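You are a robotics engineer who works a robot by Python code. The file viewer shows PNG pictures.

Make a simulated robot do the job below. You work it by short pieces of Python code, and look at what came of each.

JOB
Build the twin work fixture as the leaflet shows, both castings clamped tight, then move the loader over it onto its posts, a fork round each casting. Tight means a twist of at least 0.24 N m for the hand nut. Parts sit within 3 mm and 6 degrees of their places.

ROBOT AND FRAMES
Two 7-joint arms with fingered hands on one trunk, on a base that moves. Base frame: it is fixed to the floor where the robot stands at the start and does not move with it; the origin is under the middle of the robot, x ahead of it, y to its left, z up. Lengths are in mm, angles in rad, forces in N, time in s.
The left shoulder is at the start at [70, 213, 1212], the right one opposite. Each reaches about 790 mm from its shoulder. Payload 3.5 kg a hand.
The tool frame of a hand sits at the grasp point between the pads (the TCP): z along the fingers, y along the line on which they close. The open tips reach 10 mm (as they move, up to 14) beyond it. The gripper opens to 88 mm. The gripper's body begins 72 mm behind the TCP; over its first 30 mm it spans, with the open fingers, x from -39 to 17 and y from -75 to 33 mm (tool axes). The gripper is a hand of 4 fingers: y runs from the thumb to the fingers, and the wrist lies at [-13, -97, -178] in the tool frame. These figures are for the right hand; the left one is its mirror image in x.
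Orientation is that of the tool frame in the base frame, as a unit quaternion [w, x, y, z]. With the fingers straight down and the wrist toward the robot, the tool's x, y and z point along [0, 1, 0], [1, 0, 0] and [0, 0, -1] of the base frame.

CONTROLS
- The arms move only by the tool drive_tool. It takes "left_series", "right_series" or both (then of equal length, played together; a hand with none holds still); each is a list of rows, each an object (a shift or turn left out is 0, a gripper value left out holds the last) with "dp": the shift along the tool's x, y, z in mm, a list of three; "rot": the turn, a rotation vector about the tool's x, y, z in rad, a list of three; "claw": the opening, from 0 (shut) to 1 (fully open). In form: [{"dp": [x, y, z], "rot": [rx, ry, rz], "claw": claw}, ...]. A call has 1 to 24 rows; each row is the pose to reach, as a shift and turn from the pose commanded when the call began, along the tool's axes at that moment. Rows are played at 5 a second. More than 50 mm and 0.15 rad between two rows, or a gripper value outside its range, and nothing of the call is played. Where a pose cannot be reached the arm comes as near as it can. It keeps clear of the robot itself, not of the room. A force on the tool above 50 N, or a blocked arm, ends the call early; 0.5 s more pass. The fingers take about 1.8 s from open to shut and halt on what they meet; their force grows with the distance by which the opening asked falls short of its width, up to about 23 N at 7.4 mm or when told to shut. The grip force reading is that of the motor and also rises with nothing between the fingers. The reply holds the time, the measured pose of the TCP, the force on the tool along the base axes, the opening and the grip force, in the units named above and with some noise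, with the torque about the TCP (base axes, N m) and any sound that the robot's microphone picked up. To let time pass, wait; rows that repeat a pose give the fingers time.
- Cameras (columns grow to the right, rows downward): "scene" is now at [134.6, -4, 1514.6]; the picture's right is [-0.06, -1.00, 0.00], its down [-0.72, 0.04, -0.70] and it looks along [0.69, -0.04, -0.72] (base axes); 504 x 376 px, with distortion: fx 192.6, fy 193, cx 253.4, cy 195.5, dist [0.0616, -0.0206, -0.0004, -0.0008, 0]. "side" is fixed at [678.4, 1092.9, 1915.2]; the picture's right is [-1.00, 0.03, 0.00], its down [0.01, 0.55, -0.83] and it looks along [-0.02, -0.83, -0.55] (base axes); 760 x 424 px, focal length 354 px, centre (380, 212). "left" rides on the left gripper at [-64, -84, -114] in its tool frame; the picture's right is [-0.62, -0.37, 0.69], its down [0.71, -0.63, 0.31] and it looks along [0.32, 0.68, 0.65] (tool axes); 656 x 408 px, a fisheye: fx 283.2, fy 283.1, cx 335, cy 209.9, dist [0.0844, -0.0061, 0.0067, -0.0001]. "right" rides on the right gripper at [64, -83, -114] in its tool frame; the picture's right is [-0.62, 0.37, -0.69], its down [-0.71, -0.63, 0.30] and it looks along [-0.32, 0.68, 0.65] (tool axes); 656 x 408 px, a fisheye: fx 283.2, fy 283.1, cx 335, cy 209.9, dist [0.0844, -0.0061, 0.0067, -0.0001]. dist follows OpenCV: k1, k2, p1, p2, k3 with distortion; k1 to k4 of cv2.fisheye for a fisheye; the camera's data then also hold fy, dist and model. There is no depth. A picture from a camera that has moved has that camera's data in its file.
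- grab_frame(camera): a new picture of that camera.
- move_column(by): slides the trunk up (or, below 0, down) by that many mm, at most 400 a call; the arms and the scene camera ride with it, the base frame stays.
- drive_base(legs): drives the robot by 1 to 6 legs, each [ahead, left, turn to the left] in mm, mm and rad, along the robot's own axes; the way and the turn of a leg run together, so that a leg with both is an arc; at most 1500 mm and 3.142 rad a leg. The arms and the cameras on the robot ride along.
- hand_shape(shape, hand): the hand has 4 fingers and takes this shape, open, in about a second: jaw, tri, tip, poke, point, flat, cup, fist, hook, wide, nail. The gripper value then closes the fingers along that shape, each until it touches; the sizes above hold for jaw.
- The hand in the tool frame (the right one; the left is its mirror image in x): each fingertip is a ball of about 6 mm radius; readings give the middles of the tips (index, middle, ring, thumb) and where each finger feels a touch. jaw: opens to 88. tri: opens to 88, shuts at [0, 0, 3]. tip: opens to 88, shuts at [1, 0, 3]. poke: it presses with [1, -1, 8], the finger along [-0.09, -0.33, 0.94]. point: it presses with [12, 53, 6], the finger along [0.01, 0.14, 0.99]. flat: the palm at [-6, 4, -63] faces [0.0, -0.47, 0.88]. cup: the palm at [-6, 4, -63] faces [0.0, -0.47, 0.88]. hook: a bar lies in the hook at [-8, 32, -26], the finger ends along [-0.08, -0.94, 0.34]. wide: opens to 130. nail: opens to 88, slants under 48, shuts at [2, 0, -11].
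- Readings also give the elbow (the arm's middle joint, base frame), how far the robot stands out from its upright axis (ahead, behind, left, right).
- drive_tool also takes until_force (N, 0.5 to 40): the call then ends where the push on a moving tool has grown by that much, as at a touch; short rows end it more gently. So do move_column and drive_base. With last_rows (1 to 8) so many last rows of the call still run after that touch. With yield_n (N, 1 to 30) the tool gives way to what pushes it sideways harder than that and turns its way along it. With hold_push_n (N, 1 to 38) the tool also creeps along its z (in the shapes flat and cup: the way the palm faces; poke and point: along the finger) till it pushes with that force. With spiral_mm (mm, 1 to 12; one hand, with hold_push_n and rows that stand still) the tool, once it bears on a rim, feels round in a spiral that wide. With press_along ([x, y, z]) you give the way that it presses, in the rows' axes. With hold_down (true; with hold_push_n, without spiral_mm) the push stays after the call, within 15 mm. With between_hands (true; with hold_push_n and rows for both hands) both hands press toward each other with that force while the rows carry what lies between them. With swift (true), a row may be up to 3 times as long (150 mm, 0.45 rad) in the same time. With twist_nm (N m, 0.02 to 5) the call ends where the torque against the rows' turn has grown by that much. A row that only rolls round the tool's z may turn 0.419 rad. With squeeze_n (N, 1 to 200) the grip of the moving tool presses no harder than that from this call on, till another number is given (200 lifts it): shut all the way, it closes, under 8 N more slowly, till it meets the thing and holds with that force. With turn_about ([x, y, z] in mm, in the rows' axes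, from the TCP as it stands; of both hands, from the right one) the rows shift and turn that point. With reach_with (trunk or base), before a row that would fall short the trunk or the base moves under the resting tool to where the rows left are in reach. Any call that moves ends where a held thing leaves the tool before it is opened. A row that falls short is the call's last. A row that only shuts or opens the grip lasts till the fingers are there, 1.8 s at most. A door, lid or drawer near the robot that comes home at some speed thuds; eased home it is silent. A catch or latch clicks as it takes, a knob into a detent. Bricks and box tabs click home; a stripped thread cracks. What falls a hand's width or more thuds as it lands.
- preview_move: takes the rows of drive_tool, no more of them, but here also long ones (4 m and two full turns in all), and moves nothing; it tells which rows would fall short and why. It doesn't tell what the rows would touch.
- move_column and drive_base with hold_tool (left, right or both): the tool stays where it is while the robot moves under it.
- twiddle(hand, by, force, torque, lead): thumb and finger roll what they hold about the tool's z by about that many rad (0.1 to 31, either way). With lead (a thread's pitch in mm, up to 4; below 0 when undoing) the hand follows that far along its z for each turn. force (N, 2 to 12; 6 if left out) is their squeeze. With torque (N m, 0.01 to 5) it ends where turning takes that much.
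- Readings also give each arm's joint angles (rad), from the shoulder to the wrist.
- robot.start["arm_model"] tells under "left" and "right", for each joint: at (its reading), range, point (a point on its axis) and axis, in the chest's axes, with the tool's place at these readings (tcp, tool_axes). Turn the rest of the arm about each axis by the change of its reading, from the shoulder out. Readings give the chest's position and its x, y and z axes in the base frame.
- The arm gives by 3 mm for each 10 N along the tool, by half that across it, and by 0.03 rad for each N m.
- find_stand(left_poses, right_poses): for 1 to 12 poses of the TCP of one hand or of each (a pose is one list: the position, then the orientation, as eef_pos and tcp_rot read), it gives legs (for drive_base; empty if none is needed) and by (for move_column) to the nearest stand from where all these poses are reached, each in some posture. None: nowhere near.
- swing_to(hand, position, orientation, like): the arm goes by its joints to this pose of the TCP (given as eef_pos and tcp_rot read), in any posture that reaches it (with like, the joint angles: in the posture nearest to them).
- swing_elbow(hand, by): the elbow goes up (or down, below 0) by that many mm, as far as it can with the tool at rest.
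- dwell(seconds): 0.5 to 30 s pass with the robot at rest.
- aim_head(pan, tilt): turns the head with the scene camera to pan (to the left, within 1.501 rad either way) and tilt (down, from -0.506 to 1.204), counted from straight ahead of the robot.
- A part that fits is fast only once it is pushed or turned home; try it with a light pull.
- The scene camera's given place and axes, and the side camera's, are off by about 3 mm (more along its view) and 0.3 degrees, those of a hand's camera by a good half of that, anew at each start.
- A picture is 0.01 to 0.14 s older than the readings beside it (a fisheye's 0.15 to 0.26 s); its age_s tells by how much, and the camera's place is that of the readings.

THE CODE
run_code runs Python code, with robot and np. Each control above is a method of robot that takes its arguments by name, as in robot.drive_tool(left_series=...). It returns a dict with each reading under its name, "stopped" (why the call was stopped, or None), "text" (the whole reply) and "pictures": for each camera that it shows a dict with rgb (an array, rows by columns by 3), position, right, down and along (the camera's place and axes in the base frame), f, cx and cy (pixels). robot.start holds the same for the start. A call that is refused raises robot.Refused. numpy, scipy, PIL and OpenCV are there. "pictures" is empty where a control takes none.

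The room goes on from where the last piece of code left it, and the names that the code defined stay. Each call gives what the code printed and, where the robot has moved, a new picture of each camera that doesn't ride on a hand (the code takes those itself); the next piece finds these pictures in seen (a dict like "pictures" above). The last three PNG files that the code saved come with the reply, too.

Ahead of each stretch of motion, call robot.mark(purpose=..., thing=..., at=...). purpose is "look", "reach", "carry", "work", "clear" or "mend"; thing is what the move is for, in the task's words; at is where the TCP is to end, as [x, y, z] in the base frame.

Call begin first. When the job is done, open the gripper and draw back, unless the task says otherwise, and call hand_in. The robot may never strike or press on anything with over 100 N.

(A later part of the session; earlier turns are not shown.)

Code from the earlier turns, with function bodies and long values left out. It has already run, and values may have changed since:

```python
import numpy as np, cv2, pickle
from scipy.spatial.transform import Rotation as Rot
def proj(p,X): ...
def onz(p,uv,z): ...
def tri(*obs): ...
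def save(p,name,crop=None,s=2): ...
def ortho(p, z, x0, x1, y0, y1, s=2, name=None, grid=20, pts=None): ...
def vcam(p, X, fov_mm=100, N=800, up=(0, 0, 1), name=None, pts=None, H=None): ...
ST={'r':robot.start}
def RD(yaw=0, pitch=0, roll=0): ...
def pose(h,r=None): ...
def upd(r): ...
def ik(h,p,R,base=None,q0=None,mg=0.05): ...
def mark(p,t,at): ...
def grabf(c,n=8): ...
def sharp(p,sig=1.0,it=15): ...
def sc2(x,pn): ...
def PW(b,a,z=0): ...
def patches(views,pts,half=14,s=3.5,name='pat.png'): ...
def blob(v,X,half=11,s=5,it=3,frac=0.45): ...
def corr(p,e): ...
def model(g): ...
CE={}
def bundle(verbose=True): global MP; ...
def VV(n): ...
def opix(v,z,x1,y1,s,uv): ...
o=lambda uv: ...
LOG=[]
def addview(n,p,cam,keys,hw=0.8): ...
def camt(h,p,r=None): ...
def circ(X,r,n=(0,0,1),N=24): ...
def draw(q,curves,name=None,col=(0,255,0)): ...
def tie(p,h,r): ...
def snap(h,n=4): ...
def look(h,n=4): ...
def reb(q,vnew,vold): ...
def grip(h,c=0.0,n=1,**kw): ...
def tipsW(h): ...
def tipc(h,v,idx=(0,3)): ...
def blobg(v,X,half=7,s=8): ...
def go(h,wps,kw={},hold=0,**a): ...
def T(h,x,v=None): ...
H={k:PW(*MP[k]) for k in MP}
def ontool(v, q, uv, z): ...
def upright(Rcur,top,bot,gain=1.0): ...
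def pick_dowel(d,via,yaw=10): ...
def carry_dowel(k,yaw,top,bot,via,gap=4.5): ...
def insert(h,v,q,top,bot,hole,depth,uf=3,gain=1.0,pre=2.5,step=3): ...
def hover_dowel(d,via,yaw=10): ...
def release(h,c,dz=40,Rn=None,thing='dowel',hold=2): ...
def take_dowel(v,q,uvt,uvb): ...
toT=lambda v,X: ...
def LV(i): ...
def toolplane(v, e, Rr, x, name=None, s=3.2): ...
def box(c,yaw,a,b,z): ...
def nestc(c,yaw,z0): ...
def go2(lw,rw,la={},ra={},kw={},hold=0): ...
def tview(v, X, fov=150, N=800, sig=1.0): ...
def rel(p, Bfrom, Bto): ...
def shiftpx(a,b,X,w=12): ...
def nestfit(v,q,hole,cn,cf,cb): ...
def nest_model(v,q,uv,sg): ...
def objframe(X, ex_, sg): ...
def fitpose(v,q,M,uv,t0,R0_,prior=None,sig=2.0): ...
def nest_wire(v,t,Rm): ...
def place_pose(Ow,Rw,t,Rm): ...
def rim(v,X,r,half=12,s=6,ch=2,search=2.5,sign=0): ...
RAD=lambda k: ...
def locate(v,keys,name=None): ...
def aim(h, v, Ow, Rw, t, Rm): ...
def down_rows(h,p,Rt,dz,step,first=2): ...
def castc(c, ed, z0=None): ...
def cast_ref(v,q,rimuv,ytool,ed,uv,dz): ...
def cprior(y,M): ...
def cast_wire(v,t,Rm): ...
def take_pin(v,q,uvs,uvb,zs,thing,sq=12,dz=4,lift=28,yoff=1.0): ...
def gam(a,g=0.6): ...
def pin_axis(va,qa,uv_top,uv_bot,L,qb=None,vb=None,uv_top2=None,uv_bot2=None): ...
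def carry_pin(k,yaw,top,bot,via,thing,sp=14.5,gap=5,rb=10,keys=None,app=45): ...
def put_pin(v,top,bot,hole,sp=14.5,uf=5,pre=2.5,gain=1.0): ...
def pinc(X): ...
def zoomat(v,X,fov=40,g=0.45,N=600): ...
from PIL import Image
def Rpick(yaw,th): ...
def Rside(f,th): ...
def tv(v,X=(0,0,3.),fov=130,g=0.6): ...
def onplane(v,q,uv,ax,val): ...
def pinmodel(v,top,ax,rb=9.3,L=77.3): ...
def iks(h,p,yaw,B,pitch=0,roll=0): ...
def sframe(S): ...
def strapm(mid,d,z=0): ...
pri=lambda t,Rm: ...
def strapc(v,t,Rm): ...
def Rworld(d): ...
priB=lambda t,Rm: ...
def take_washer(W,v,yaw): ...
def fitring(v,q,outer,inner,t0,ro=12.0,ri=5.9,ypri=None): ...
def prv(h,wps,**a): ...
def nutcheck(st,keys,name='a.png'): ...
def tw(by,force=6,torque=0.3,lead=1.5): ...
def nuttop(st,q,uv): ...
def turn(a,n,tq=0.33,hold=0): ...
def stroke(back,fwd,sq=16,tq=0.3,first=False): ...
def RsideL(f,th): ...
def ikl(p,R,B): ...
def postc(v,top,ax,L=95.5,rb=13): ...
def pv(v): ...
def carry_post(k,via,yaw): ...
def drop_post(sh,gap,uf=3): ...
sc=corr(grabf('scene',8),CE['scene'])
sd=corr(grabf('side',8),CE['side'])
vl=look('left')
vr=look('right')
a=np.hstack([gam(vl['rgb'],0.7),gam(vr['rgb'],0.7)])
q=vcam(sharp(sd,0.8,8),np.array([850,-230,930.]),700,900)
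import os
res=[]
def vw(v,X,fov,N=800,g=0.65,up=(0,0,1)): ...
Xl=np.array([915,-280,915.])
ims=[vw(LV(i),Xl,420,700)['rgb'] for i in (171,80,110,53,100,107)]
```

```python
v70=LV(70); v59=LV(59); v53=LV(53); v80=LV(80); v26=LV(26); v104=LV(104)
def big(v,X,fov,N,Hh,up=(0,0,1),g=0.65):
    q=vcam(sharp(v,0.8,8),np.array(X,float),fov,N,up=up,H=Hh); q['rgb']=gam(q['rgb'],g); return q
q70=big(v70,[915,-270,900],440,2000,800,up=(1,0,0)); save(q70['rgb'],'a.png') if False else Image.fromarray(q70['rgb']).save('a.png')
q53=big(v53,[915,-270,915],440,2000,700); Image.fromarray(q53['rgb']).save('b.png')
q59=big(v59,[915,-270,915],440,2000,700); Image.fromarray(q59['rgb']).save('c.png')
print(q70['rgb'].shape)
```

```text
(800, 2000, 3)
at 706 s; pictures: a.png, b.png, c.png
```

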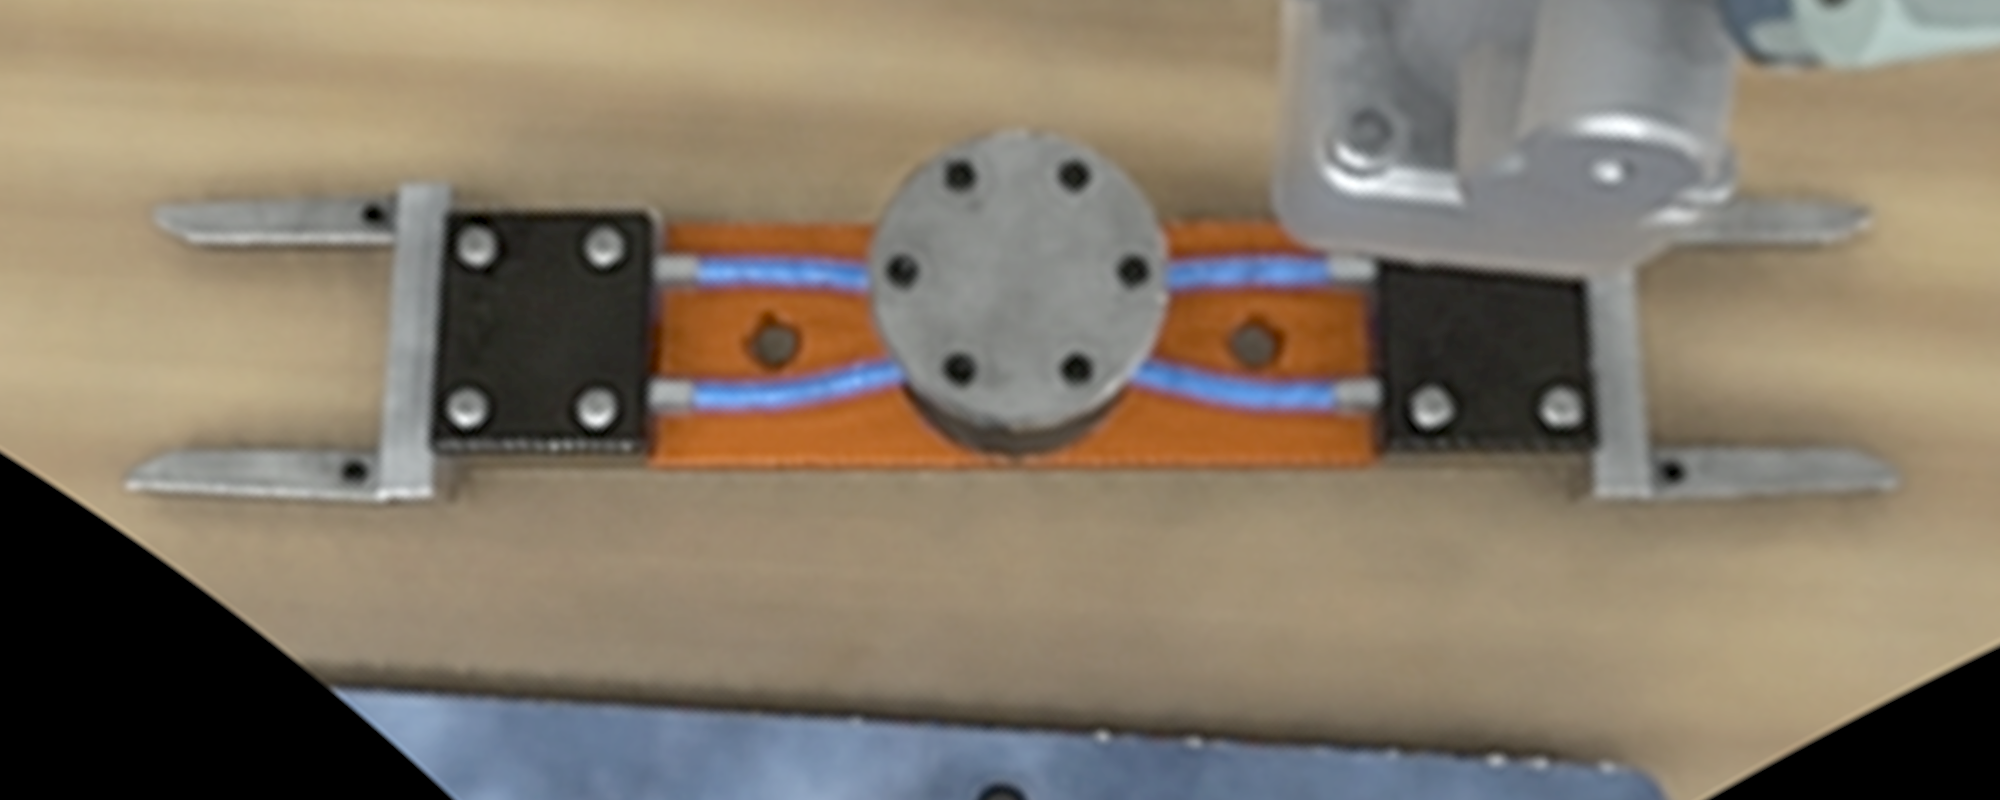

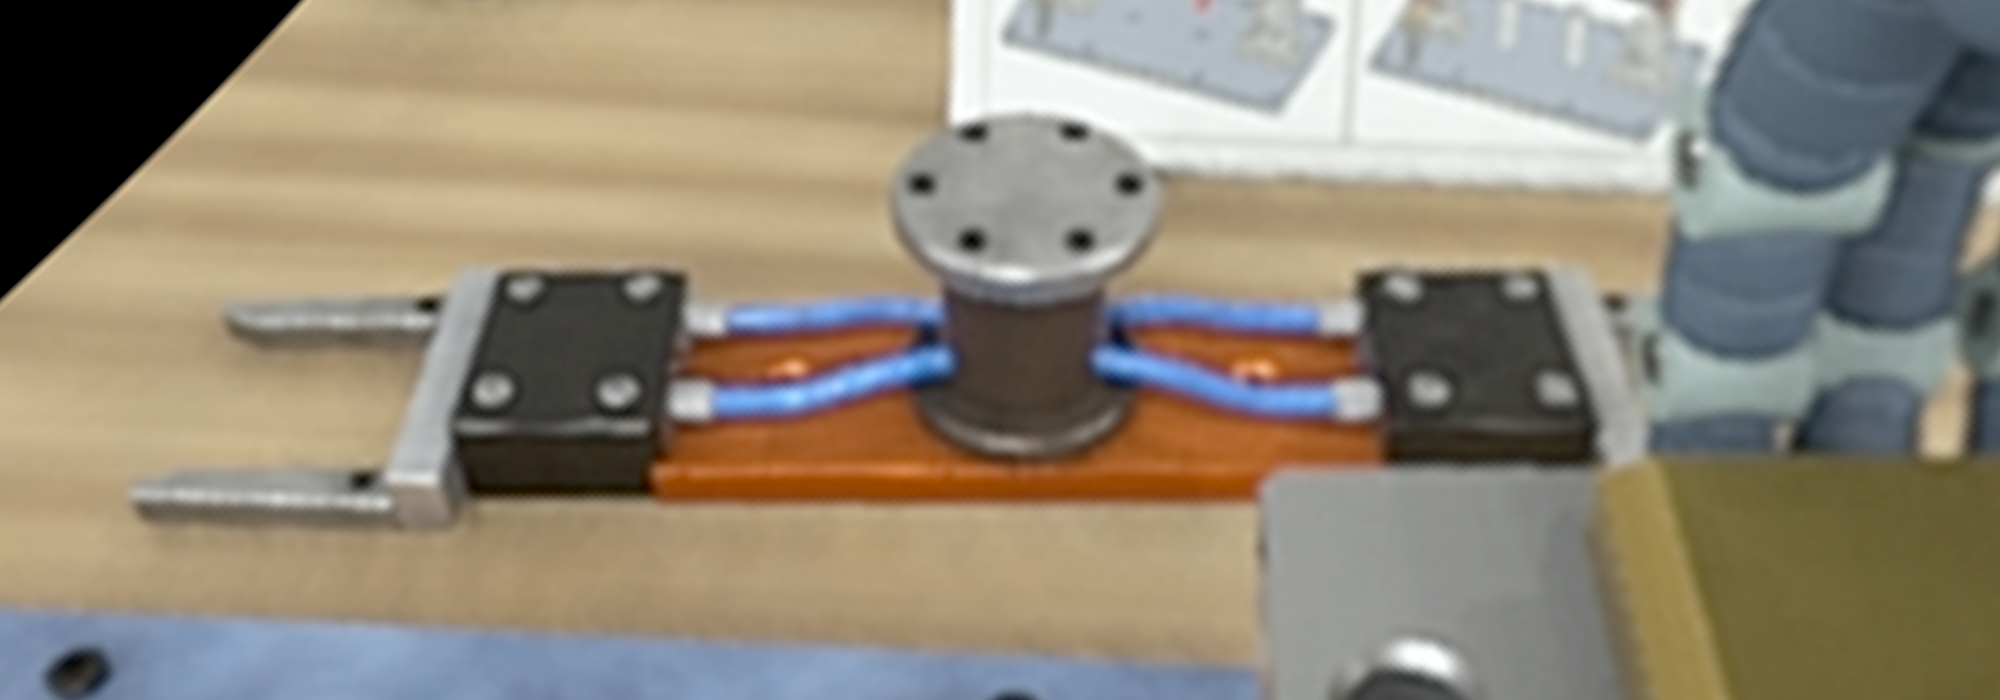

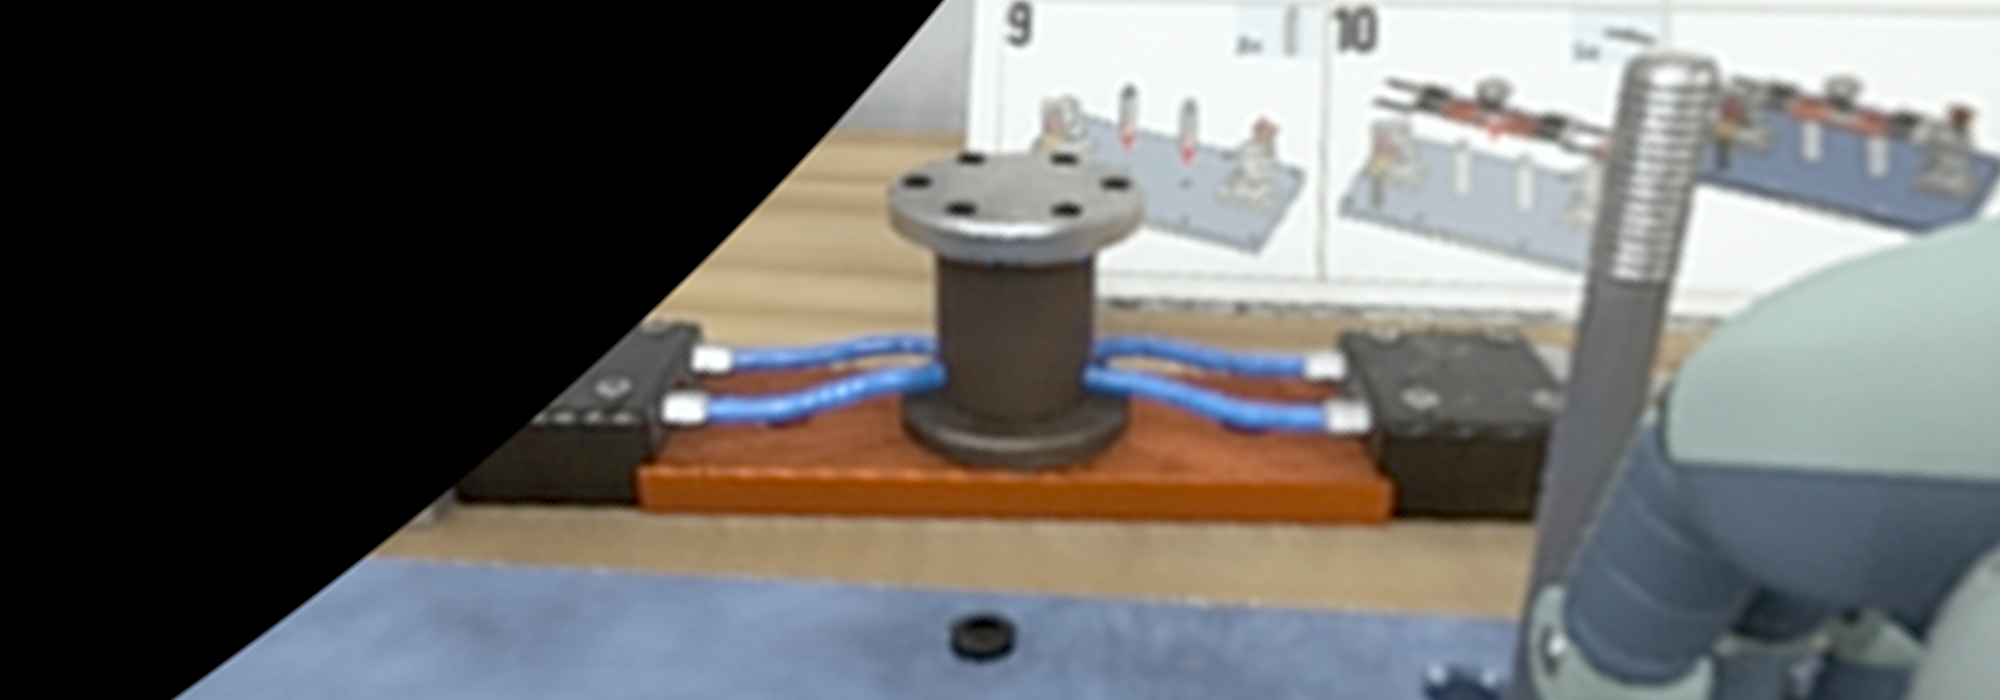

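```python
obs={
'fL':[(q70,(902,270)),(q53,(921,184)),(q59,(916,182))],
'fR':[(q70,(1133,270)),(q53,(1129,184)),(q59,(1117,184))],
'fBL':[(q70,(960,175)),(q53,(972,132)),(q59,(972,159))],
'fBR':[(q70,(1074,175)),(q53,(1074,132)),(q59,(1064,160))],
'fFL':[(q70,(960,368)),(q53,(972,240)),(q59,(961,209))],
'fFR':[(q70,(1077,368)),(q53,(1080,240)),(q59,(1067,210))],
'sLob':[(q70,(476,246)),(q53,(524,288))],
'sLib':[(q70,(603,246)),(q53,(643,287))],
'sLof':[(q70,(467,408)),(q53,(493,390))],
'sLif':[(q70,(596,408)),(q53,(617,390)),(q59,(613,385))],
'sRif':[(q70,(1431,408)),(q53,(1430,389)),(q59,(1420,398))],
'sRof':[(q70,(1561,408)),(q53,(1554,388))],
'pLb':[(q70,(374,213)),(q53,(428,304))],
'pLf':[(q70,(353,470)),(q53,(363,481))],
'tipLb':[(q70,(153,213)),(q53,(225,315))],
'tipLf':[(q70,(124,484)),(q53,(131,492))],
'beamLf':[(q70,(650,461)),(q53,(654,468)),(q59,(640,470))],
'beamRf':[(q70,(1380,461)),(q59,(1393,481))],
'blkLof':[(q70,(436,447)),(q53,(456,430))],
'blkLif':[(q70,(647,447)),(q53,(652,430)),(q59,(638,420))],
'blkLib':[(q70,(655,212)),(q53,(684,272)),(q59,(698,325))],
'barLf':[(q70,(378,490)),(q53,(388,482))],
}
LP={}
for k,o in obs.items():
    X,e=tri(*o); LP[k]=X; print(k,X.round(1),np.round(e,1))
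print('bottom front',onz(q59,(640,514),882),onz(q59,(1392,523),882),onz(q53,(660,499),882))
for z in (882,888,894): print(z,'holes',onz(q70,(775,343),z),onz(q70,(1254,343),z))
for u in [(1870,213),(1898,483),(1673,471)]: print(u,onz(q70,u,892))
```

```text
fL [ 931.3 -251.7  948.2] [0.6 1.4 0.8]
fR [ 931.4 -296.   948.2] [0.8 1.6 0.8]
fBL [ 950.4 -262.7  948.1] [0.6 1.1 0.5]
fBR [ 950.4 -284.8  948.1] [0.6 1.7 1. ]
fFL [ 912.1 -262.8  948.4] [0.6 1.4 0.8]
fFR [ 912.2 -284.9  948.4] [0.6 1.5 0.9]
sLob [ 948.7 -155.4  904.4] [1.1 1.1]
sLib [ 948.6 -183.6  904.7] [1.2 1.2]
sLof [ 912.1 -156.2  905.8] [1.1 1.1]
sLif [ 911.9 -183.9  906.3] [1.  1.1 0.2]
sRif [ 912.2 -363.6  906.1] [0.5 2.  1.5]
sRof [ 912.2 -392.3  905.8] [0.9 0.9]
pLb [ 961.2 -125.8  888.4] [1.1 1.1]
pLf [ 901.1 -125.6  888.2] [1.3 1.3]
tipLb [962.6 -72.6 883.8] [1.6 1.6]
tipLf [897.9 -74.5 888.1] [1.4 1.4]
beamLf [ 902.7 -191.5  890.3] [0.1 0.8 0.7]
beamRf [ 902.8 -355.6  890.5] [0.2 0.2]
blkLof [ 904.3 -148.5  901.1] [1.3 1.3]
blkLif [ 903.9 -192.6  901.7] [0.7 0.7 1.3]
blkLib [ 957.3 -192.6  901.8] [0.3 0.6 0.8]
barLf [ 895.9 -133.7  893.4] [1.4 1.4]
bottom front [ 897.68 -191.3   882.  ] [ 899.51 -355.87  882.  ] [ 900.94 -192.83  882.  ]
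882 holes [ 931.82 -217.6   882.  ] [ 931.92 -329.39  882.  ]
888 holes [ 930.48 -218.46  888.  ] [ 930.58 -328.36  888.  ]
894 holes [ 929.14 -219.33  894.  ] [ 929.23 -327.33  894.  ]
(1870, 213) [ 960.55 -470.93  892.  ]
(1898, 483) [ 897.76 -470.78  892.  ]
(1673, 471) [ 900.44 -420.61  892.  ]
at 706 s; pictures: none, as the robot has not moved
```

```python
print({k:np.round(v,1).tolist() for k,v in H.items()})
pr,Rr=pose('right'); pl,Rl=pose('left')
C=pr+Rr@np.array([64,-83,-114.]); print(C)
def axes(h):
    p,R=pose(h); s=1 if h=='right' else -1
    C=p+R@np.array([64*s,-83,-114.]); v=vr if h=='right' else vl
    return [np.array([C,C+20*v['right']]),np.array([C,C+20*v['down']]),np.array([C,C+20*v['along']]),np.array([p]),np.array([p+R@np.array([-13*s,-97,-178.])])]
ims=[]
for h,cam in (('right',sc),('right',sd),('left',sc),('left',vr)):
    p,R=pose(h); s=1 if h=='right' else -1
    q=vw(cam,p+R@np.array([25*s,-60,-90.]),300,800); ims.append(draw(q,axes(h)))
Image.fromarray(np.vstack([np.hstack(ims[:2]),np.hstack(ims[2:])])).save('a.png')
print(ST['r']['right_fingertips'],ST['r']['left_fingertips'])
print(ST['r']['text'])
print(type(LOG[70]), LOG[70].keys() if isinstance(LOG[70],dict) else len(LOG[70]))
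```

```text
{'F0': [650.2, 44.7, 902.1], 'B0': [846.2, 33.0, 902.1], 'F1': [642.8, -79.4, 902.1], 'B1': [838.9, -91.1, 902.1], 'F2': [632.1, -259.2, 902.1], 'B2': [828.2, -270.9, 902.1], 'F3': [624.7, -383.3, 902.1], 'B3': [820.8, -395.0, 902.1], 'H0': [747.6, 28.8, 902.1], 'H1': [743.3, -43.3, 902.1], 'H2': [738.7, -120.6, 902.1], 'H3': [732.2, -229.7, 902.1], 'H4': [727.6, -307.0, 902.1], 'H5': [723.3, -379.2, 902.1], 'K0': [653.2, -1.7, 902.1], 'K1': [817.8, -348.6, 902.1]}
[ 600.82 -480.38 1203.34]
[[1.1, 29.4, 3.0], [-8.4, -2.4, -39.8], [-21.5, -5.7, -47.5], [-0.5, -29.2, 2.3]] [[-1.1, 15.4, 3.2], [7.6, -1.4, -50.3], [21.0, -4.0, -55.3], [-1.4, -17.6, 3.3]]
clock: 706.0
left_eef_pos: [742.3, -116.8, 993.4]
left_tcp_rot: [0.002, 0.934, 0.358, 0.0]
left_wrist_force: [0.2, -1.1, -0.5]
left_moment: [0.0, 0.01, 0.03]
left_grip_width: 20.6
left_finger_force: 7.9
left_shape: tip
left_fingertips: [[-1.1, 15.4, 3.2], [7.6, -1.4, -50.3], [21.0, -4.0, -55.3], [-1.4, -17.6, 3.3]]
left_touch: [[-0.8, 12.2, 3.2], -, -, [-2.4, -14.4, 3.5]]
left_joint angles: [2.409, 0.051, -0.061, 1.927, -0.48, -0.014, -0.731]
left_elbow: [527.2, -5.7, 1413.1]
right_eef_pos: [697.8, -439.9, 1089.6]
right_tcp_rot: [0.0, 0.258, 0.966, 0.002]
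right_wrist_force: [-0.1, 0.1, 0.7]
right_moment: [0.03, 0.01, 0.01]
right_grip_width: 44.9
right_finger_force: 0.1
right_shape: tip
right_fingertips: [[1.1, 29.4, 3.0], [-8.4, -2.4, -39.8], [-21.5, -5.7, -47.5], [-0.5, -29.2, 2.3]]
right_joint angles: [2.663, 0.527, 0.134, 1.883, -0.11, -0.576, -1.225]
right_elbow: [415.0, -589.6, 1427.7]
left joints allow a turn about the tool's z of: [3.142, -0.873]
trunk travel left (down, up): [-776.0, 64.0]
robot x, y, heading: [224.4, -217.2, -0.059]
stands out: [559.0, 265.0, 288.0, 429.0]
chest position: [226.1, -218.0, 1211.7]
chest axes: [[0.9982, -0.0594, -0.0033], [0.0594, 0.9982, 0.0006], [0.0032, -0.0008, 1.0]]
head pan, tilt: [-0.061, 0.798]
stopped in row 12 (left hand): the force on the tool changed by as much as was asked; the commanded pose now lies on the row's line, as far along as the tool got
<class 'tuple'> 3
at 706 s; pictures: a.png
```

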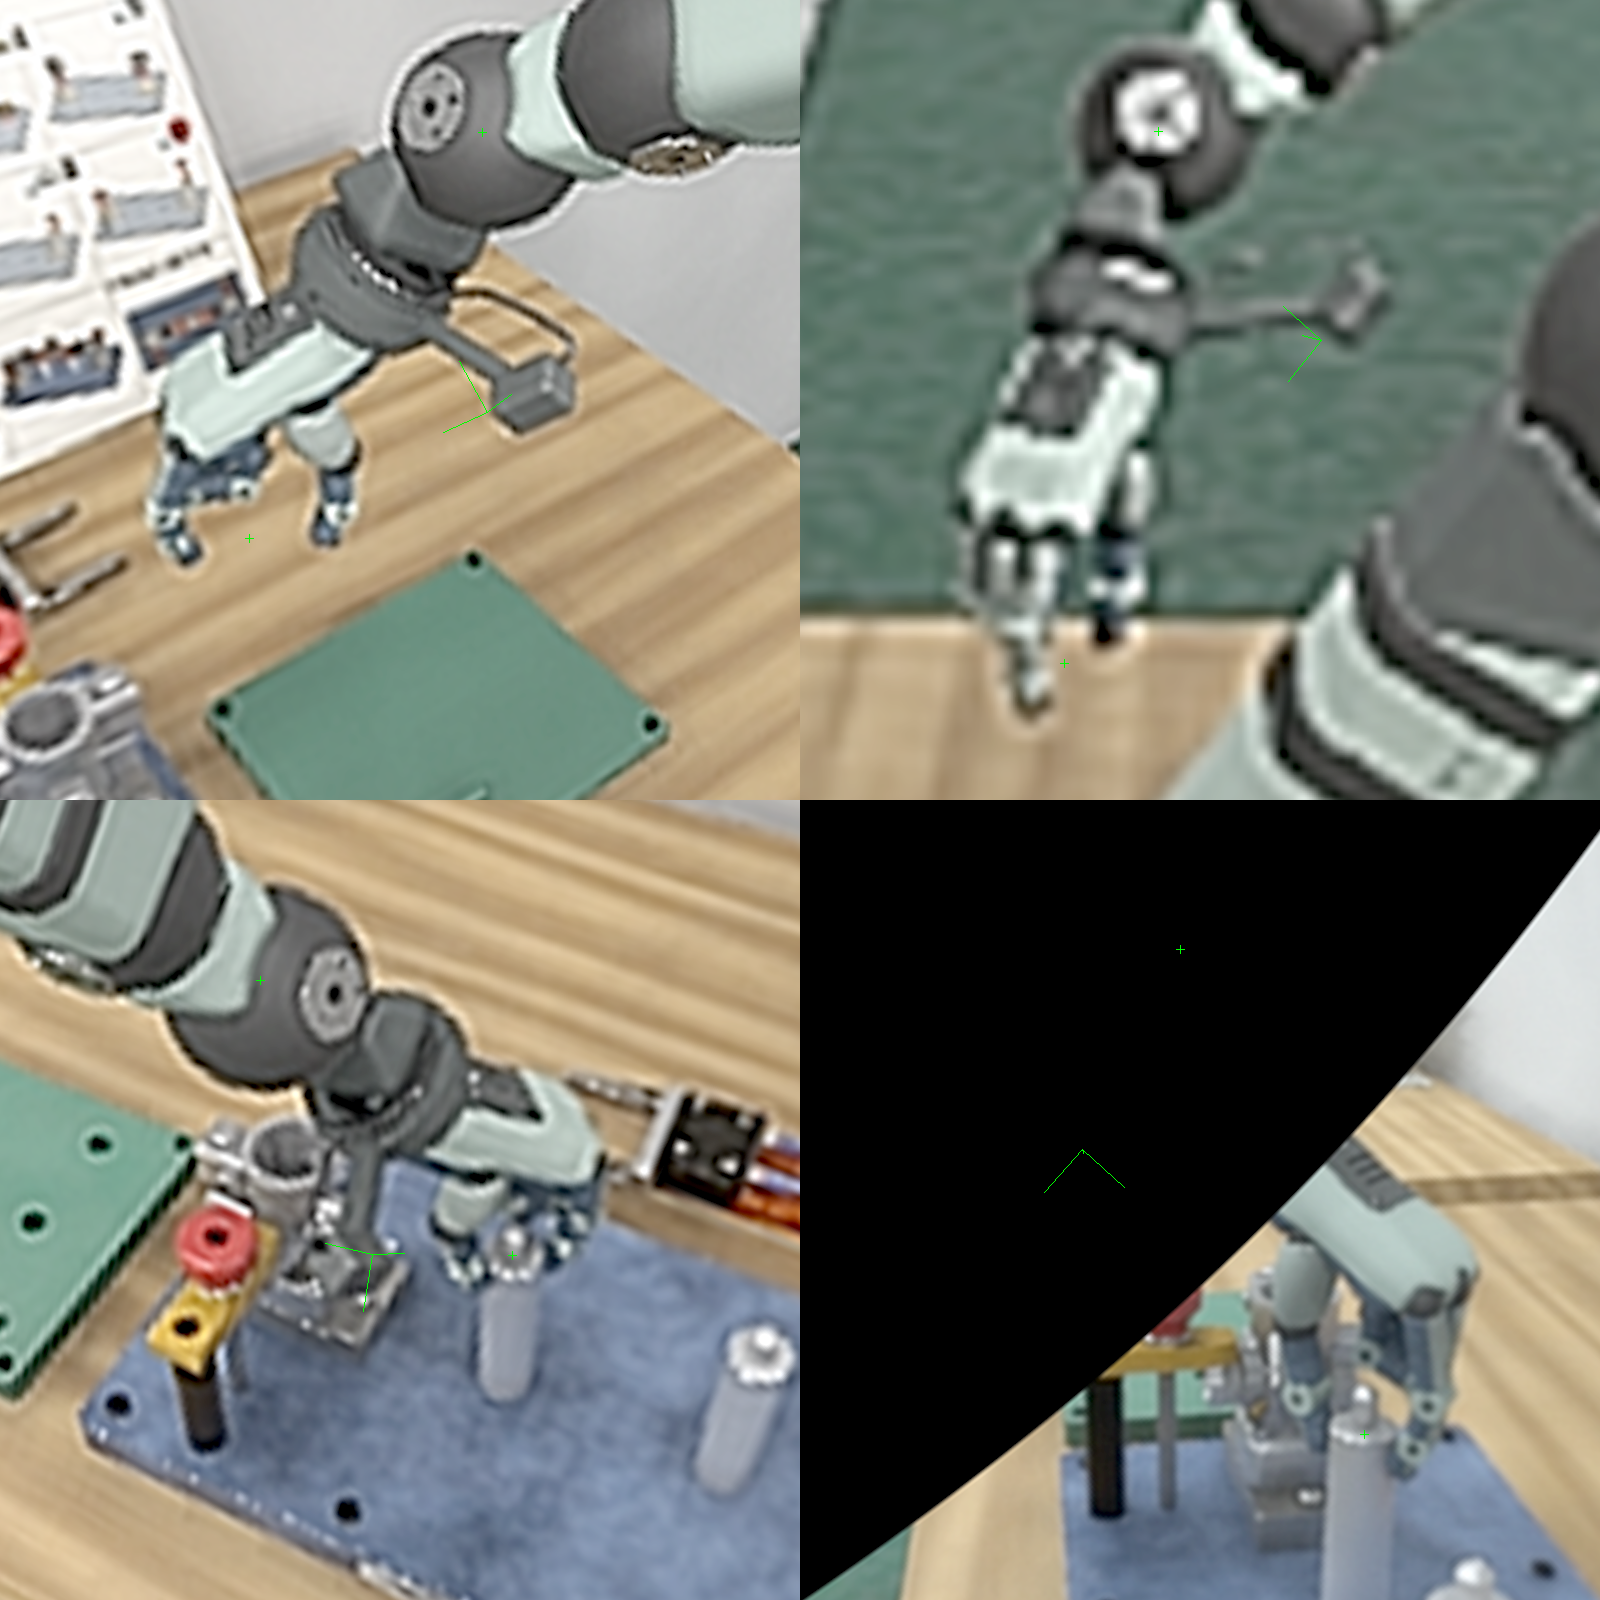

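```python
LC=np.array([931.2,-273.8,882.]); PC=(H['H2']+H['H3'])/2; print(PC)
yawP=-3.4
def Rz(d): return Rot.from_euler('z',d,degrees=True).as_matrix()
G=106.
B0=(224.4,-217.2,-0.059)
for B in [B0,(260,-217.2,-0.059),(290,-220,-0.059),(320,-220,-0.059)]:
    print(B)
    for nm,C,yw,z in (('pick',LC,0,896),('lift',LC,0,1060),('hover',PC,yawP,1060),('place',PC,yawP,1011)):
        o=[]
        for h,s in (('left',1),('right',-1)):
            p=C+Rz(yw)@np.array([0,s*G,0]); p[2]=z
            q,er,el=ik(h,p,RD(yw),B,np.array(ST['r'][h+'_joint angles']))
            o.append((h,round(er,1),np.round(q,2).tolist(),np.round(el).tolist()))
        print('  ',nm,o)
q=ortho(sharp(v70,0.8,8),882,880,1080,-480,-60,3,'a.png',20)
print(RD(0))
```

```text
[ 735.47 -175.16  902.12]
(224.4, -217.2, -0.059)
   pick [('left', 0.0, [1.62, -0.29, 0.05, 0.57, 0.22, -0.4, 0.12], [575.0, -90.0, 1197.0]), ('right', 0.0, [1.7, 0.05, 0.41, 0.8, 0.34, -0.21, -0.32], [587.0, -434.0, 1224.0])]
   lift [('left', 0.0, [2.03, -0.27, 0.1, 0.8, 0.18, -0.58, 0.15], [558.0, -88.0, 1313.0]), ('right', 0.0, [2.08, 0.05, 0.36, 0.96, 0.39, -0.44, -0.27], [562.0, -435.0, 1332.0])]
   hover [('left', 0.0, [2.67, -0.17, 0.05, 2.04, -0.03, 0.02, 0.18], [448.0, -58.0, 1458.0]), ('right', 0.0, [2.59, -0.06, 0.53, 1.98, 0.47, -0.01, 0.26], [465.0, -399.0, 1449.0])]
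   place [('left', 0.0, [2.53, -0.17, 0.06, 2.04, 0.01, 0.15, 0.19], [480.0, -58.0, 1434.0]), ('right', 0.0, [2.46, -0.08, 0.52, 1.98, 0.49, 0.12, 0.28], [495.0, -393.0, 1423.0])]
(260, -217.2, -0.059)
   pick [('left', 0.0, [1.8, -0.27, 0.17, 0.97, 0.26, -0.19, 0.13], [609.0, -88.0, 1250.0]), ('right', 0.0, [1.82, 0.11, 0.42, 1.11, 0.35, -0.04, -0.29], [618.0, -453.0, 1260.0])]
   lift [('left', 0.0, [2.2, -0.27, 0.16, 1.11, 0.19, -0.43, 0.19], [573.0, -88.0, 1356.0]), ('right', 0.0, [2.2, 0.1, 0.38, 1.23, 0.4, -0.3, -0.24], [579.0, -451.0, 1365.0])]
   hover [('left', 0.0, [2.76, -0.21, 0.05, 2.18, -0.07, 0.08, 0.21], [461.0, -70.0, 1468.0]), ('right', 0.0, [2.68, -0.08, 0.55, 2.12, 0.45, 0.03, 0.35], [479.0, -391.0, 1463.0])]
   place [('left', 0.0, [2.6, -0.22, 0.06, 2.18, -0.03, 0.23, 0.22], [498.0, -71.0, 1445.0]), ('right', 0.0, [2.53, -0.12, 0.54, 2.12, 0.48, 0.17, 0.38], [513.0, -381.0, 1437.0])]
(290, -220, -0.059)
   pick [('left', 0.0, [1.9, -0.26, 0.2, 1.19, 0.27, -0.06, 0.17], [634.0, -89.0, 1278.0]), ('right', 0.0, [1.9, 0.15, 0.42, 1.31, 0.36, 0.07, -0.25], [643.0, -465.0, 1282.0])]
   lift [('left', 0.0, [2.31, -0.26, 0.19, 1.32, 0.17, -0.34, 0.22], [586.0, -90.0, 1382.0]), ('right', 0.0, [2.29, 0.13, 0.39, 1.42, 0.41, -0.22, -0.19], [594.0, -462.0, 1387.0])]
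   hover [('left', 0.0, [2.83, -0.25, 0.04, 2.3, -0.11, 0.13, 0.22], [472.0, -82.0, 1475.0]), ('right', 0.0, [2.76, -0.12, 0.58, 2.23, 0.43, 0.05, 0.44], [488.0, -383.0, 1473.0])]
   place [('left', 0.0, [2.66, -0.26, 0.05, 2.3, -0.07, 0.3, 0.24], [513.0, -85.0, 1452.0]), ('right', 0.0, [2.6, -0.17, 0.56, 2.23, 0.46, 0.2, 0.48], [525.0, -369.0, 1447.0])]
(320, -220, -0.059)
   pick [('left', 0.0, [1.98, -0.27, 0.22, 1.37, 0.27, 0.03, 0.22], [657.0, -93.0, 1299.0]), ('right', 0.0, [1.96, 0.17, 0.41, 1.49, 0.36, 0.17, -0.21], [667.0, -473.0, 1299.0])]
   lift [('left', 0.0, [2.4, -0.27, 0.21, 1.49, 0.16, -0.26, 0.27], [598.0, -94.0, 1402.0]), ('right', 0.0, [2.38, 0.15, 0.38, 1.59, 0.4, -0.14, -0.15], [609.0, -468.0, 1405.0])]
   hover [('left', 0.0, [2.9, -0.29, 0.04, 2.41, -0.15, 0.18, 0.23], [481.0, -95.0, 1480.0]), ('right', 0.0, [2.84, -0.16, 0.61, 2.33, 0.4, 0.07, 0.53], [493.0, -372.0, 1481.0])]
   place [('left', 0.0, [2.72, -0.32, 0.05, 2.41, -0.12, 0.36, 0.26], [528.0, -102.0, 1456.0]), ('right', 0.0, [2.68, -0.23, 0.59, 2.33, 0.44, 0.24, 0.59], [534.0, -352.0, 1456.0])]
[[ 0.  1.  0.]
 [ 1.  0.  0.]
 [ 0.  0. -1.]]
at 706 s; pictures: a.png
```

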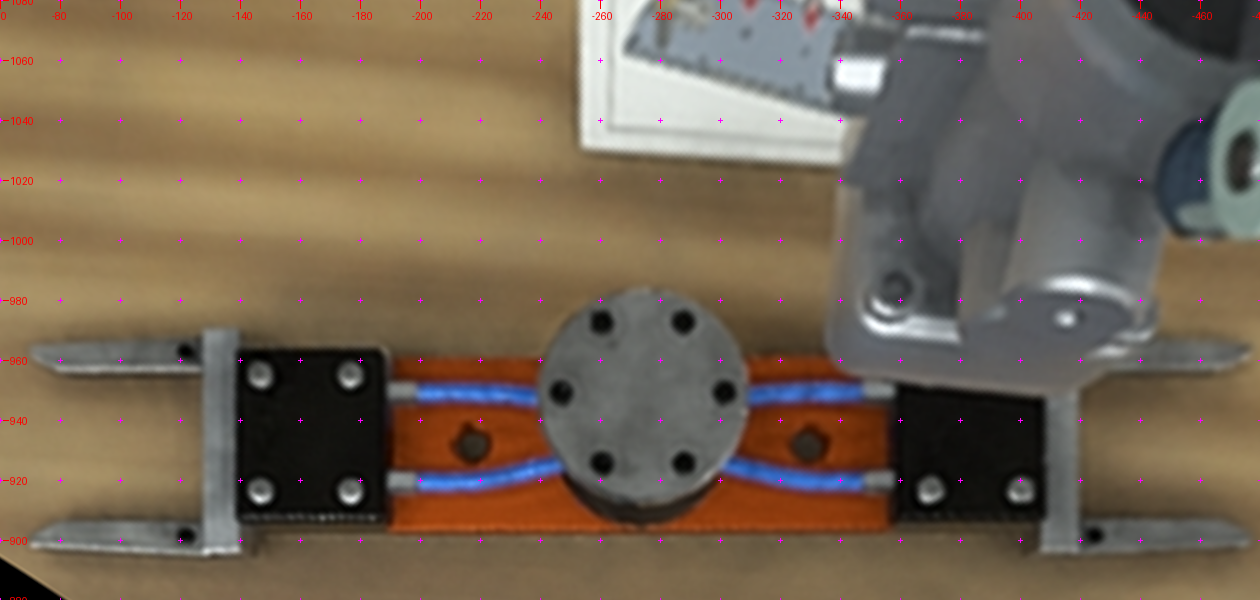

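```python
def rows_of(h,wps):
    e,Rr=pose(h); return [{'dp':(Rr.T@(np.array(p,float)-e)).tolist(),'rot':Rot.from_matrix(Rr.T@R).as_rotvec().tolist()} for p,R in wps]
def pr2(C,yw,z,s): 
    p=np.array(C,float)+Rz(yw)@np.array([0,s*G,0]); p[2]=z; return (p,RD(yw))
pl,Rl=pose('left'); pr,Rr=pose('right')
seq=lambda s:[pr2(LC,0,1050,s),pr2(LC,0,950,s),pr2(LC,0,896,s),pr2(LC,0,1060,s),pr2((LC+PC)/2,-1.7,1060,s),pr2(PC,yawP,1060,s),pr2(PC,yawP,1011,s),pr2(PC,yawP,1090,s)]
L=[(pl+[0,0,65],Rl)]+seq(1); Rw_=[(pr,Rr)]+seq(-1)
print(robot.preview_move(left_series=rows_of('left',L),right_series=rows_of('right',Rw_))['text'])
for h in ('left','right'): print([j['range'] for j in robot.start['arm_model'][h]['joints']] if 'joints' in robot.start['arm_model'][h] else robot.start['arm_model'][h])
```

```text
every row is in reach
left fingertips at the last pose, as now bent (base frame): [[756.0, -69.0, 1087.0], [739.0, -62.0, 1140.0], [737.0, -48.0, 1145.0], [723.0, -70.0, 1087.0]]
right fingertips at the last pose, as now bent (base frame): [[758.0, -278.0, 1088.0], [726.0, -287.0, 1131.0], [723.0, -300.0, 1138.0], [700.0, -279.0, 1089.0]]
{'at': [2.92814, 0.79011, 0.72902, 1.79402, 1.1781, -0.40108, -0.69412], 'range': [[-1.15192, 2.96706], [-0.40143, 2.56563], [-2.56563, 2.56563], [0.03491, 2.51327], [-1.46608, 1.46608], [-2.00713, 2.00713], [-3.00197, 3.00197]], 'point': [[66.8, 144.6, 0.4], [66.8, 212.1, 0.5], [79.8, 274.9, 61.5], [134.2, 408.0, 212.6], [315.5, 288.8, 266.4], [373.0, 306.9, 226.5], [406.3, 307.0, 182.7]], 'axis': [[0.0, -1.0, -0.0007], [-0.9779, -0.0001, 0.2093], [-0.1473, -0.7099, -0.6887], [0.5405, 0.5254, -0.6571], [0.327, 0.5885, 0.7394], [0.5094, -0.7688, 0.3866], [-0.6052, -0.0007, 0.796]], 'slides': [False, False, False, False, False, False, False], 'tcp':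 [470.7, 294.5, 49.1], 'tool_axes': [[-0.0001, 1.0, 0.0007], [1.0, 0.0001, 0.0043], [0.0043, 0.0007, -1.0]]}
{'at': [2.68048, 0.3365, 0.70703, 1.75702, 0.81559, -0.31049, -0.2234], 'range': [[-1.15192, 2.96706], [-0.40143, 2.56563], [-2.56563, 2.56563], [0.03491, 2.51327], [-1.46608, 1.46608], [-2.00713, 2.00713], [-3.00197, 3.00197]], 'point': [[66.8, -146.2, 0.2], [66.8, -213.7, 0.2], [103.8, -243.0, 75.1], [212.5, -293.6, 245.7], [380.6, -152.6, 203.0], [439.4, -157.4, 161.3], [472.7, -157.4, 117.5]], 'axis': [[0.0, -1.0, -0.0007], [0.8967, 0.0003, -0.4426], [0.4177, -0.3308, 0.8462], [-0.4714, 0.7173, 0.5131], [-0.5543, 0.2116, -0.805], [-0.1763, -0.9751, -0.1349], [0.6052, 0.0007, -0.7961]], 'slides': [False, False, False, False, False, False, False], 'tcp': [537.0, -144.7, -16.1], 'tool_axes': [[-0.0001, 1.0, 0.0008], [1.0, 0.0001, 0.0043], [0.0043, 0.0008, -1.0]]}
at 706 s; pictures: scene, side
```

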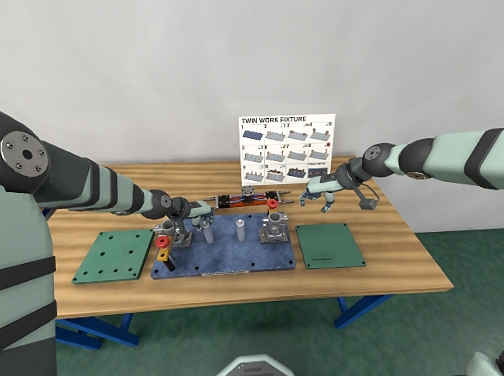

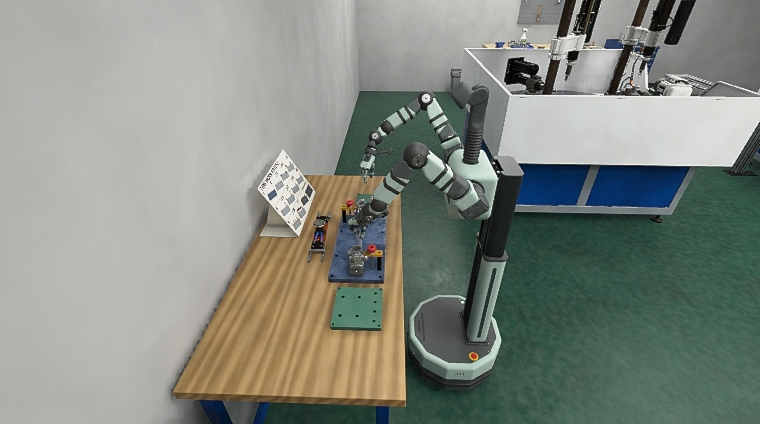

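```python
pl,Rl=pose('left'); pr,Rr=pose('right')
mark('clear','second grey post',(pl+[0,0,60]).tolist())
grip('left',42/88,1)
pL,_=pr2(LC,0,985,1); pR,_=pr2(LC,0,985,-1)
mark('reach','loader',pr2(LC,0,897,1)[0].tolist())
r=go2([(pl+[0,0,70],Rl),(np.array([915,-163,1062.]),RD(-3)),(pL,RD(0))],
      [(np.array([790,-410,1090.]),RD(32)),(np.array([920,-382,1068.]),RD(2)),(pR,RD(0))],la=dict(blend=30,start=8),ra=dict(blend=30),hold=0)
for h in ('left','right'):
    r=upd(robot.hand_shape(shape='tri',hand=h))
print(r['text'])
vl=look('left'); vr=look('right')
Image.fromarray(np.hstack([gam(vl['rgb'],0.7),gam(vr['rgb'],0.7)])).save('a.png')
```

```text
left t 707.5 pos [ 742.7 -116.7  992.9] yaw -48.1 z [0.001, -0.004, -1.0] F [-0.2, 0.6, 0.3] M [0.01, 0.02, -0.01] w 40.8 gf 0.1 stop None
  > left joints allow a turn about the tool's z of: [3.142, -0.873]
  tips [[-0.1, 26.6, 4.4], [6.7, -2.5, -40.1], [21.3, -6.6, -47.1], [-0.1, -27.2, 3.0]]
left t 711.8 pos [ 931.  -165.6  984.9] yaw 0.2 z [0.004, 0.001, -1.0] F [0.2, -0.9, -0.6] M [0.0, 0.03, 0.02] w 41.1 gf 0.1 stop None
right t 711.8 pos [ 931.2 -378.4  985.8] yaw 0.2 z [0.007, 0.001, -1.0] F [-0.5, 1.0, -0.4] M [0.0, 0.0, -0.03] w 44.9 gf 0.0 stop None
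  > left joints allow a turn about the tool's z of: [0.873, -0.698]
  > right joints allow a turn about the tool's z of: [0.698, -0.698]
clock: 713.7
left_eef_pos: [931.0, -165.5, 985.0]
left_tcp_rot: [0.001, 0.706, 0.709, 0.002]
left_wrist_force: [-0.1, -0.1, 0.1]
left_moment: [0.02, 0.01, -0.01]
left_grip_width: 82.6
left_finger_force: 0.0
left_shape: tri
left_fingertips: [[-7.2, 48.5, 3.6], [8.1, 49.5, 2.9], [21.3, -6.6, -47.1], [0.7, -50.2, 0.5]]
left_joint angles: [1.986, -0.237, 0.04, 0.988, 0.141, -0.356, 0.223]
left_elbow: [575.1, -93.5, 1303.9]
right_eef_pos: [931.1, -378.2, 985.7]
right_tcp_rot: [0.001, 0.705, 0.709, 0.002]
right_wrist_force: [0.0, 0.1, 0.4]
right_moment: [0.02, -0.01, 0.01]
right_grip_width: 80.0
right_finger_force: 0.1
right_shape: tri
right_fingertips: [[7.4, 49.0, 1.7], [-7.7, 46.3, 3.1], [-21.5, -5.7, -47.5], [0.3, -49.3, 0.9]]
right_joint angles: [1.934, -0.042, 0.311, 0.913, 0.284, -0.34, -0.199]
right_elbow: [565.5, -428.5, 1290.8]
trunk travel left (down, up): [-776.0, 64.0]
robot x, y, heading: [224.4, -217.2, -0.059]
stands out: [781.0, 265.0, 277.0, 268.0]
chest position: [227.2, -218.3, 1213.2]
chest axes: [[0.9982, -0.0594, -0.0045], [0.0594, 0.9982, 0.0002], [0.0045, -0.0005, 1.0]]
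head pan, tilt: [-0.061, 0.798]
at 714 s; pictures: scene, side, a.png
```

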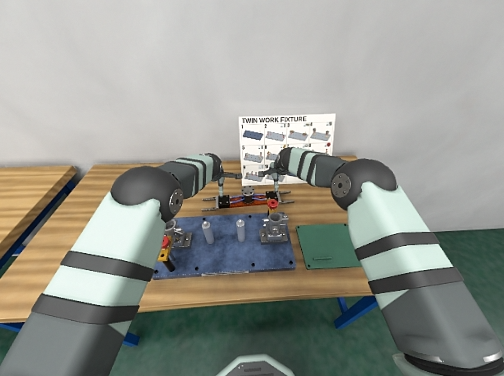

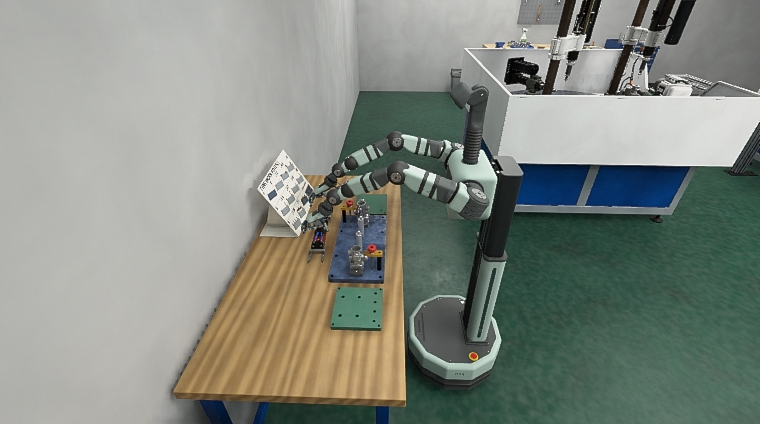

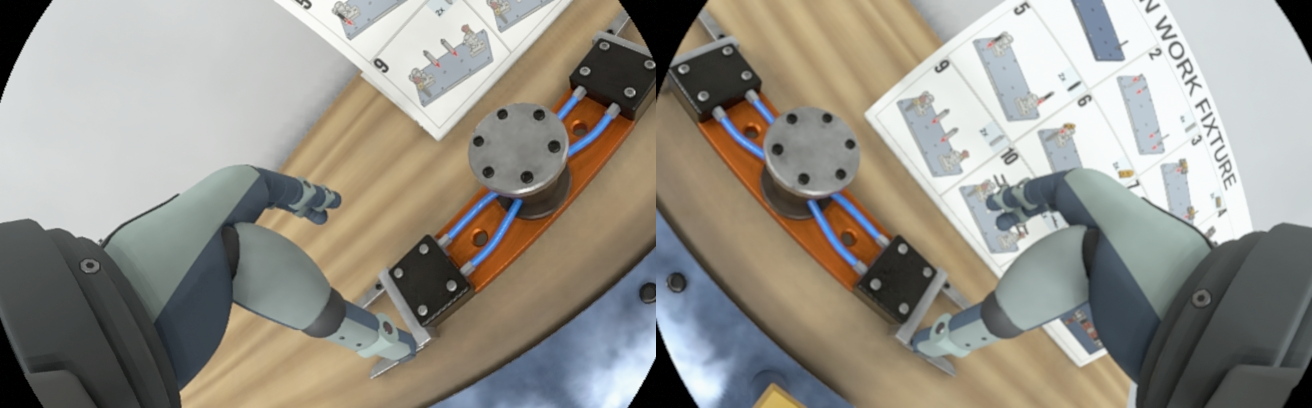

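```python
FH=np.array([[22.1*np.sin(a),22.1*np.cos(a),68.5] for a in np.radians(np.arange(0,360,60))])
SC=np.array([[sx*18.3,sy*d,25.5] for sy in (1,-1) for d in (89.9,118.2) for sx in (-1,1)])
HO=np.array([[0,54.6,10.7],[0,-54.6,10.7]])
def ldraw(t,Rm):
    f=lambda P:(np.array(P,float)@Rm.T+t)
    cs=[f([p]) for p in np.vstack([FH,SC,HO])]
    for s in (1,-1):
        cs.append(f([[-27,s*82,22],[27,s*82,22],[27,s*126,22],[-27,s*126,22],[-27,s*82,22],[-27,s*82,0],[-27,s*126,0],[-27,s*126,22]]))
    cs.append(f([[-28.5,82,10.7],[-28.5,-82,10.7],[-28.5,-82,0],[-28.5,82,0],[-28.5,82,10.7]]))
    cs.append(f([[28.5,82,10.7],[28.5,-82,10.7]]))
    return cs
t0=np.array([931.2,-273.8,880.5])
ql=big(vl,[931,-262,905],400,1800,700,up=(1,0,0)); qr=big(vr,[931,-285,905],400,1800,700,up=(1,0,0))
Image.fromarray(np.vstack([draw(ql,ldraw(t0,np.eye(3))),draw(qr,ldraw(t0,np.eye(3)))])).save('a.png')
```

```text
at 714 s; pictures: a.png
```

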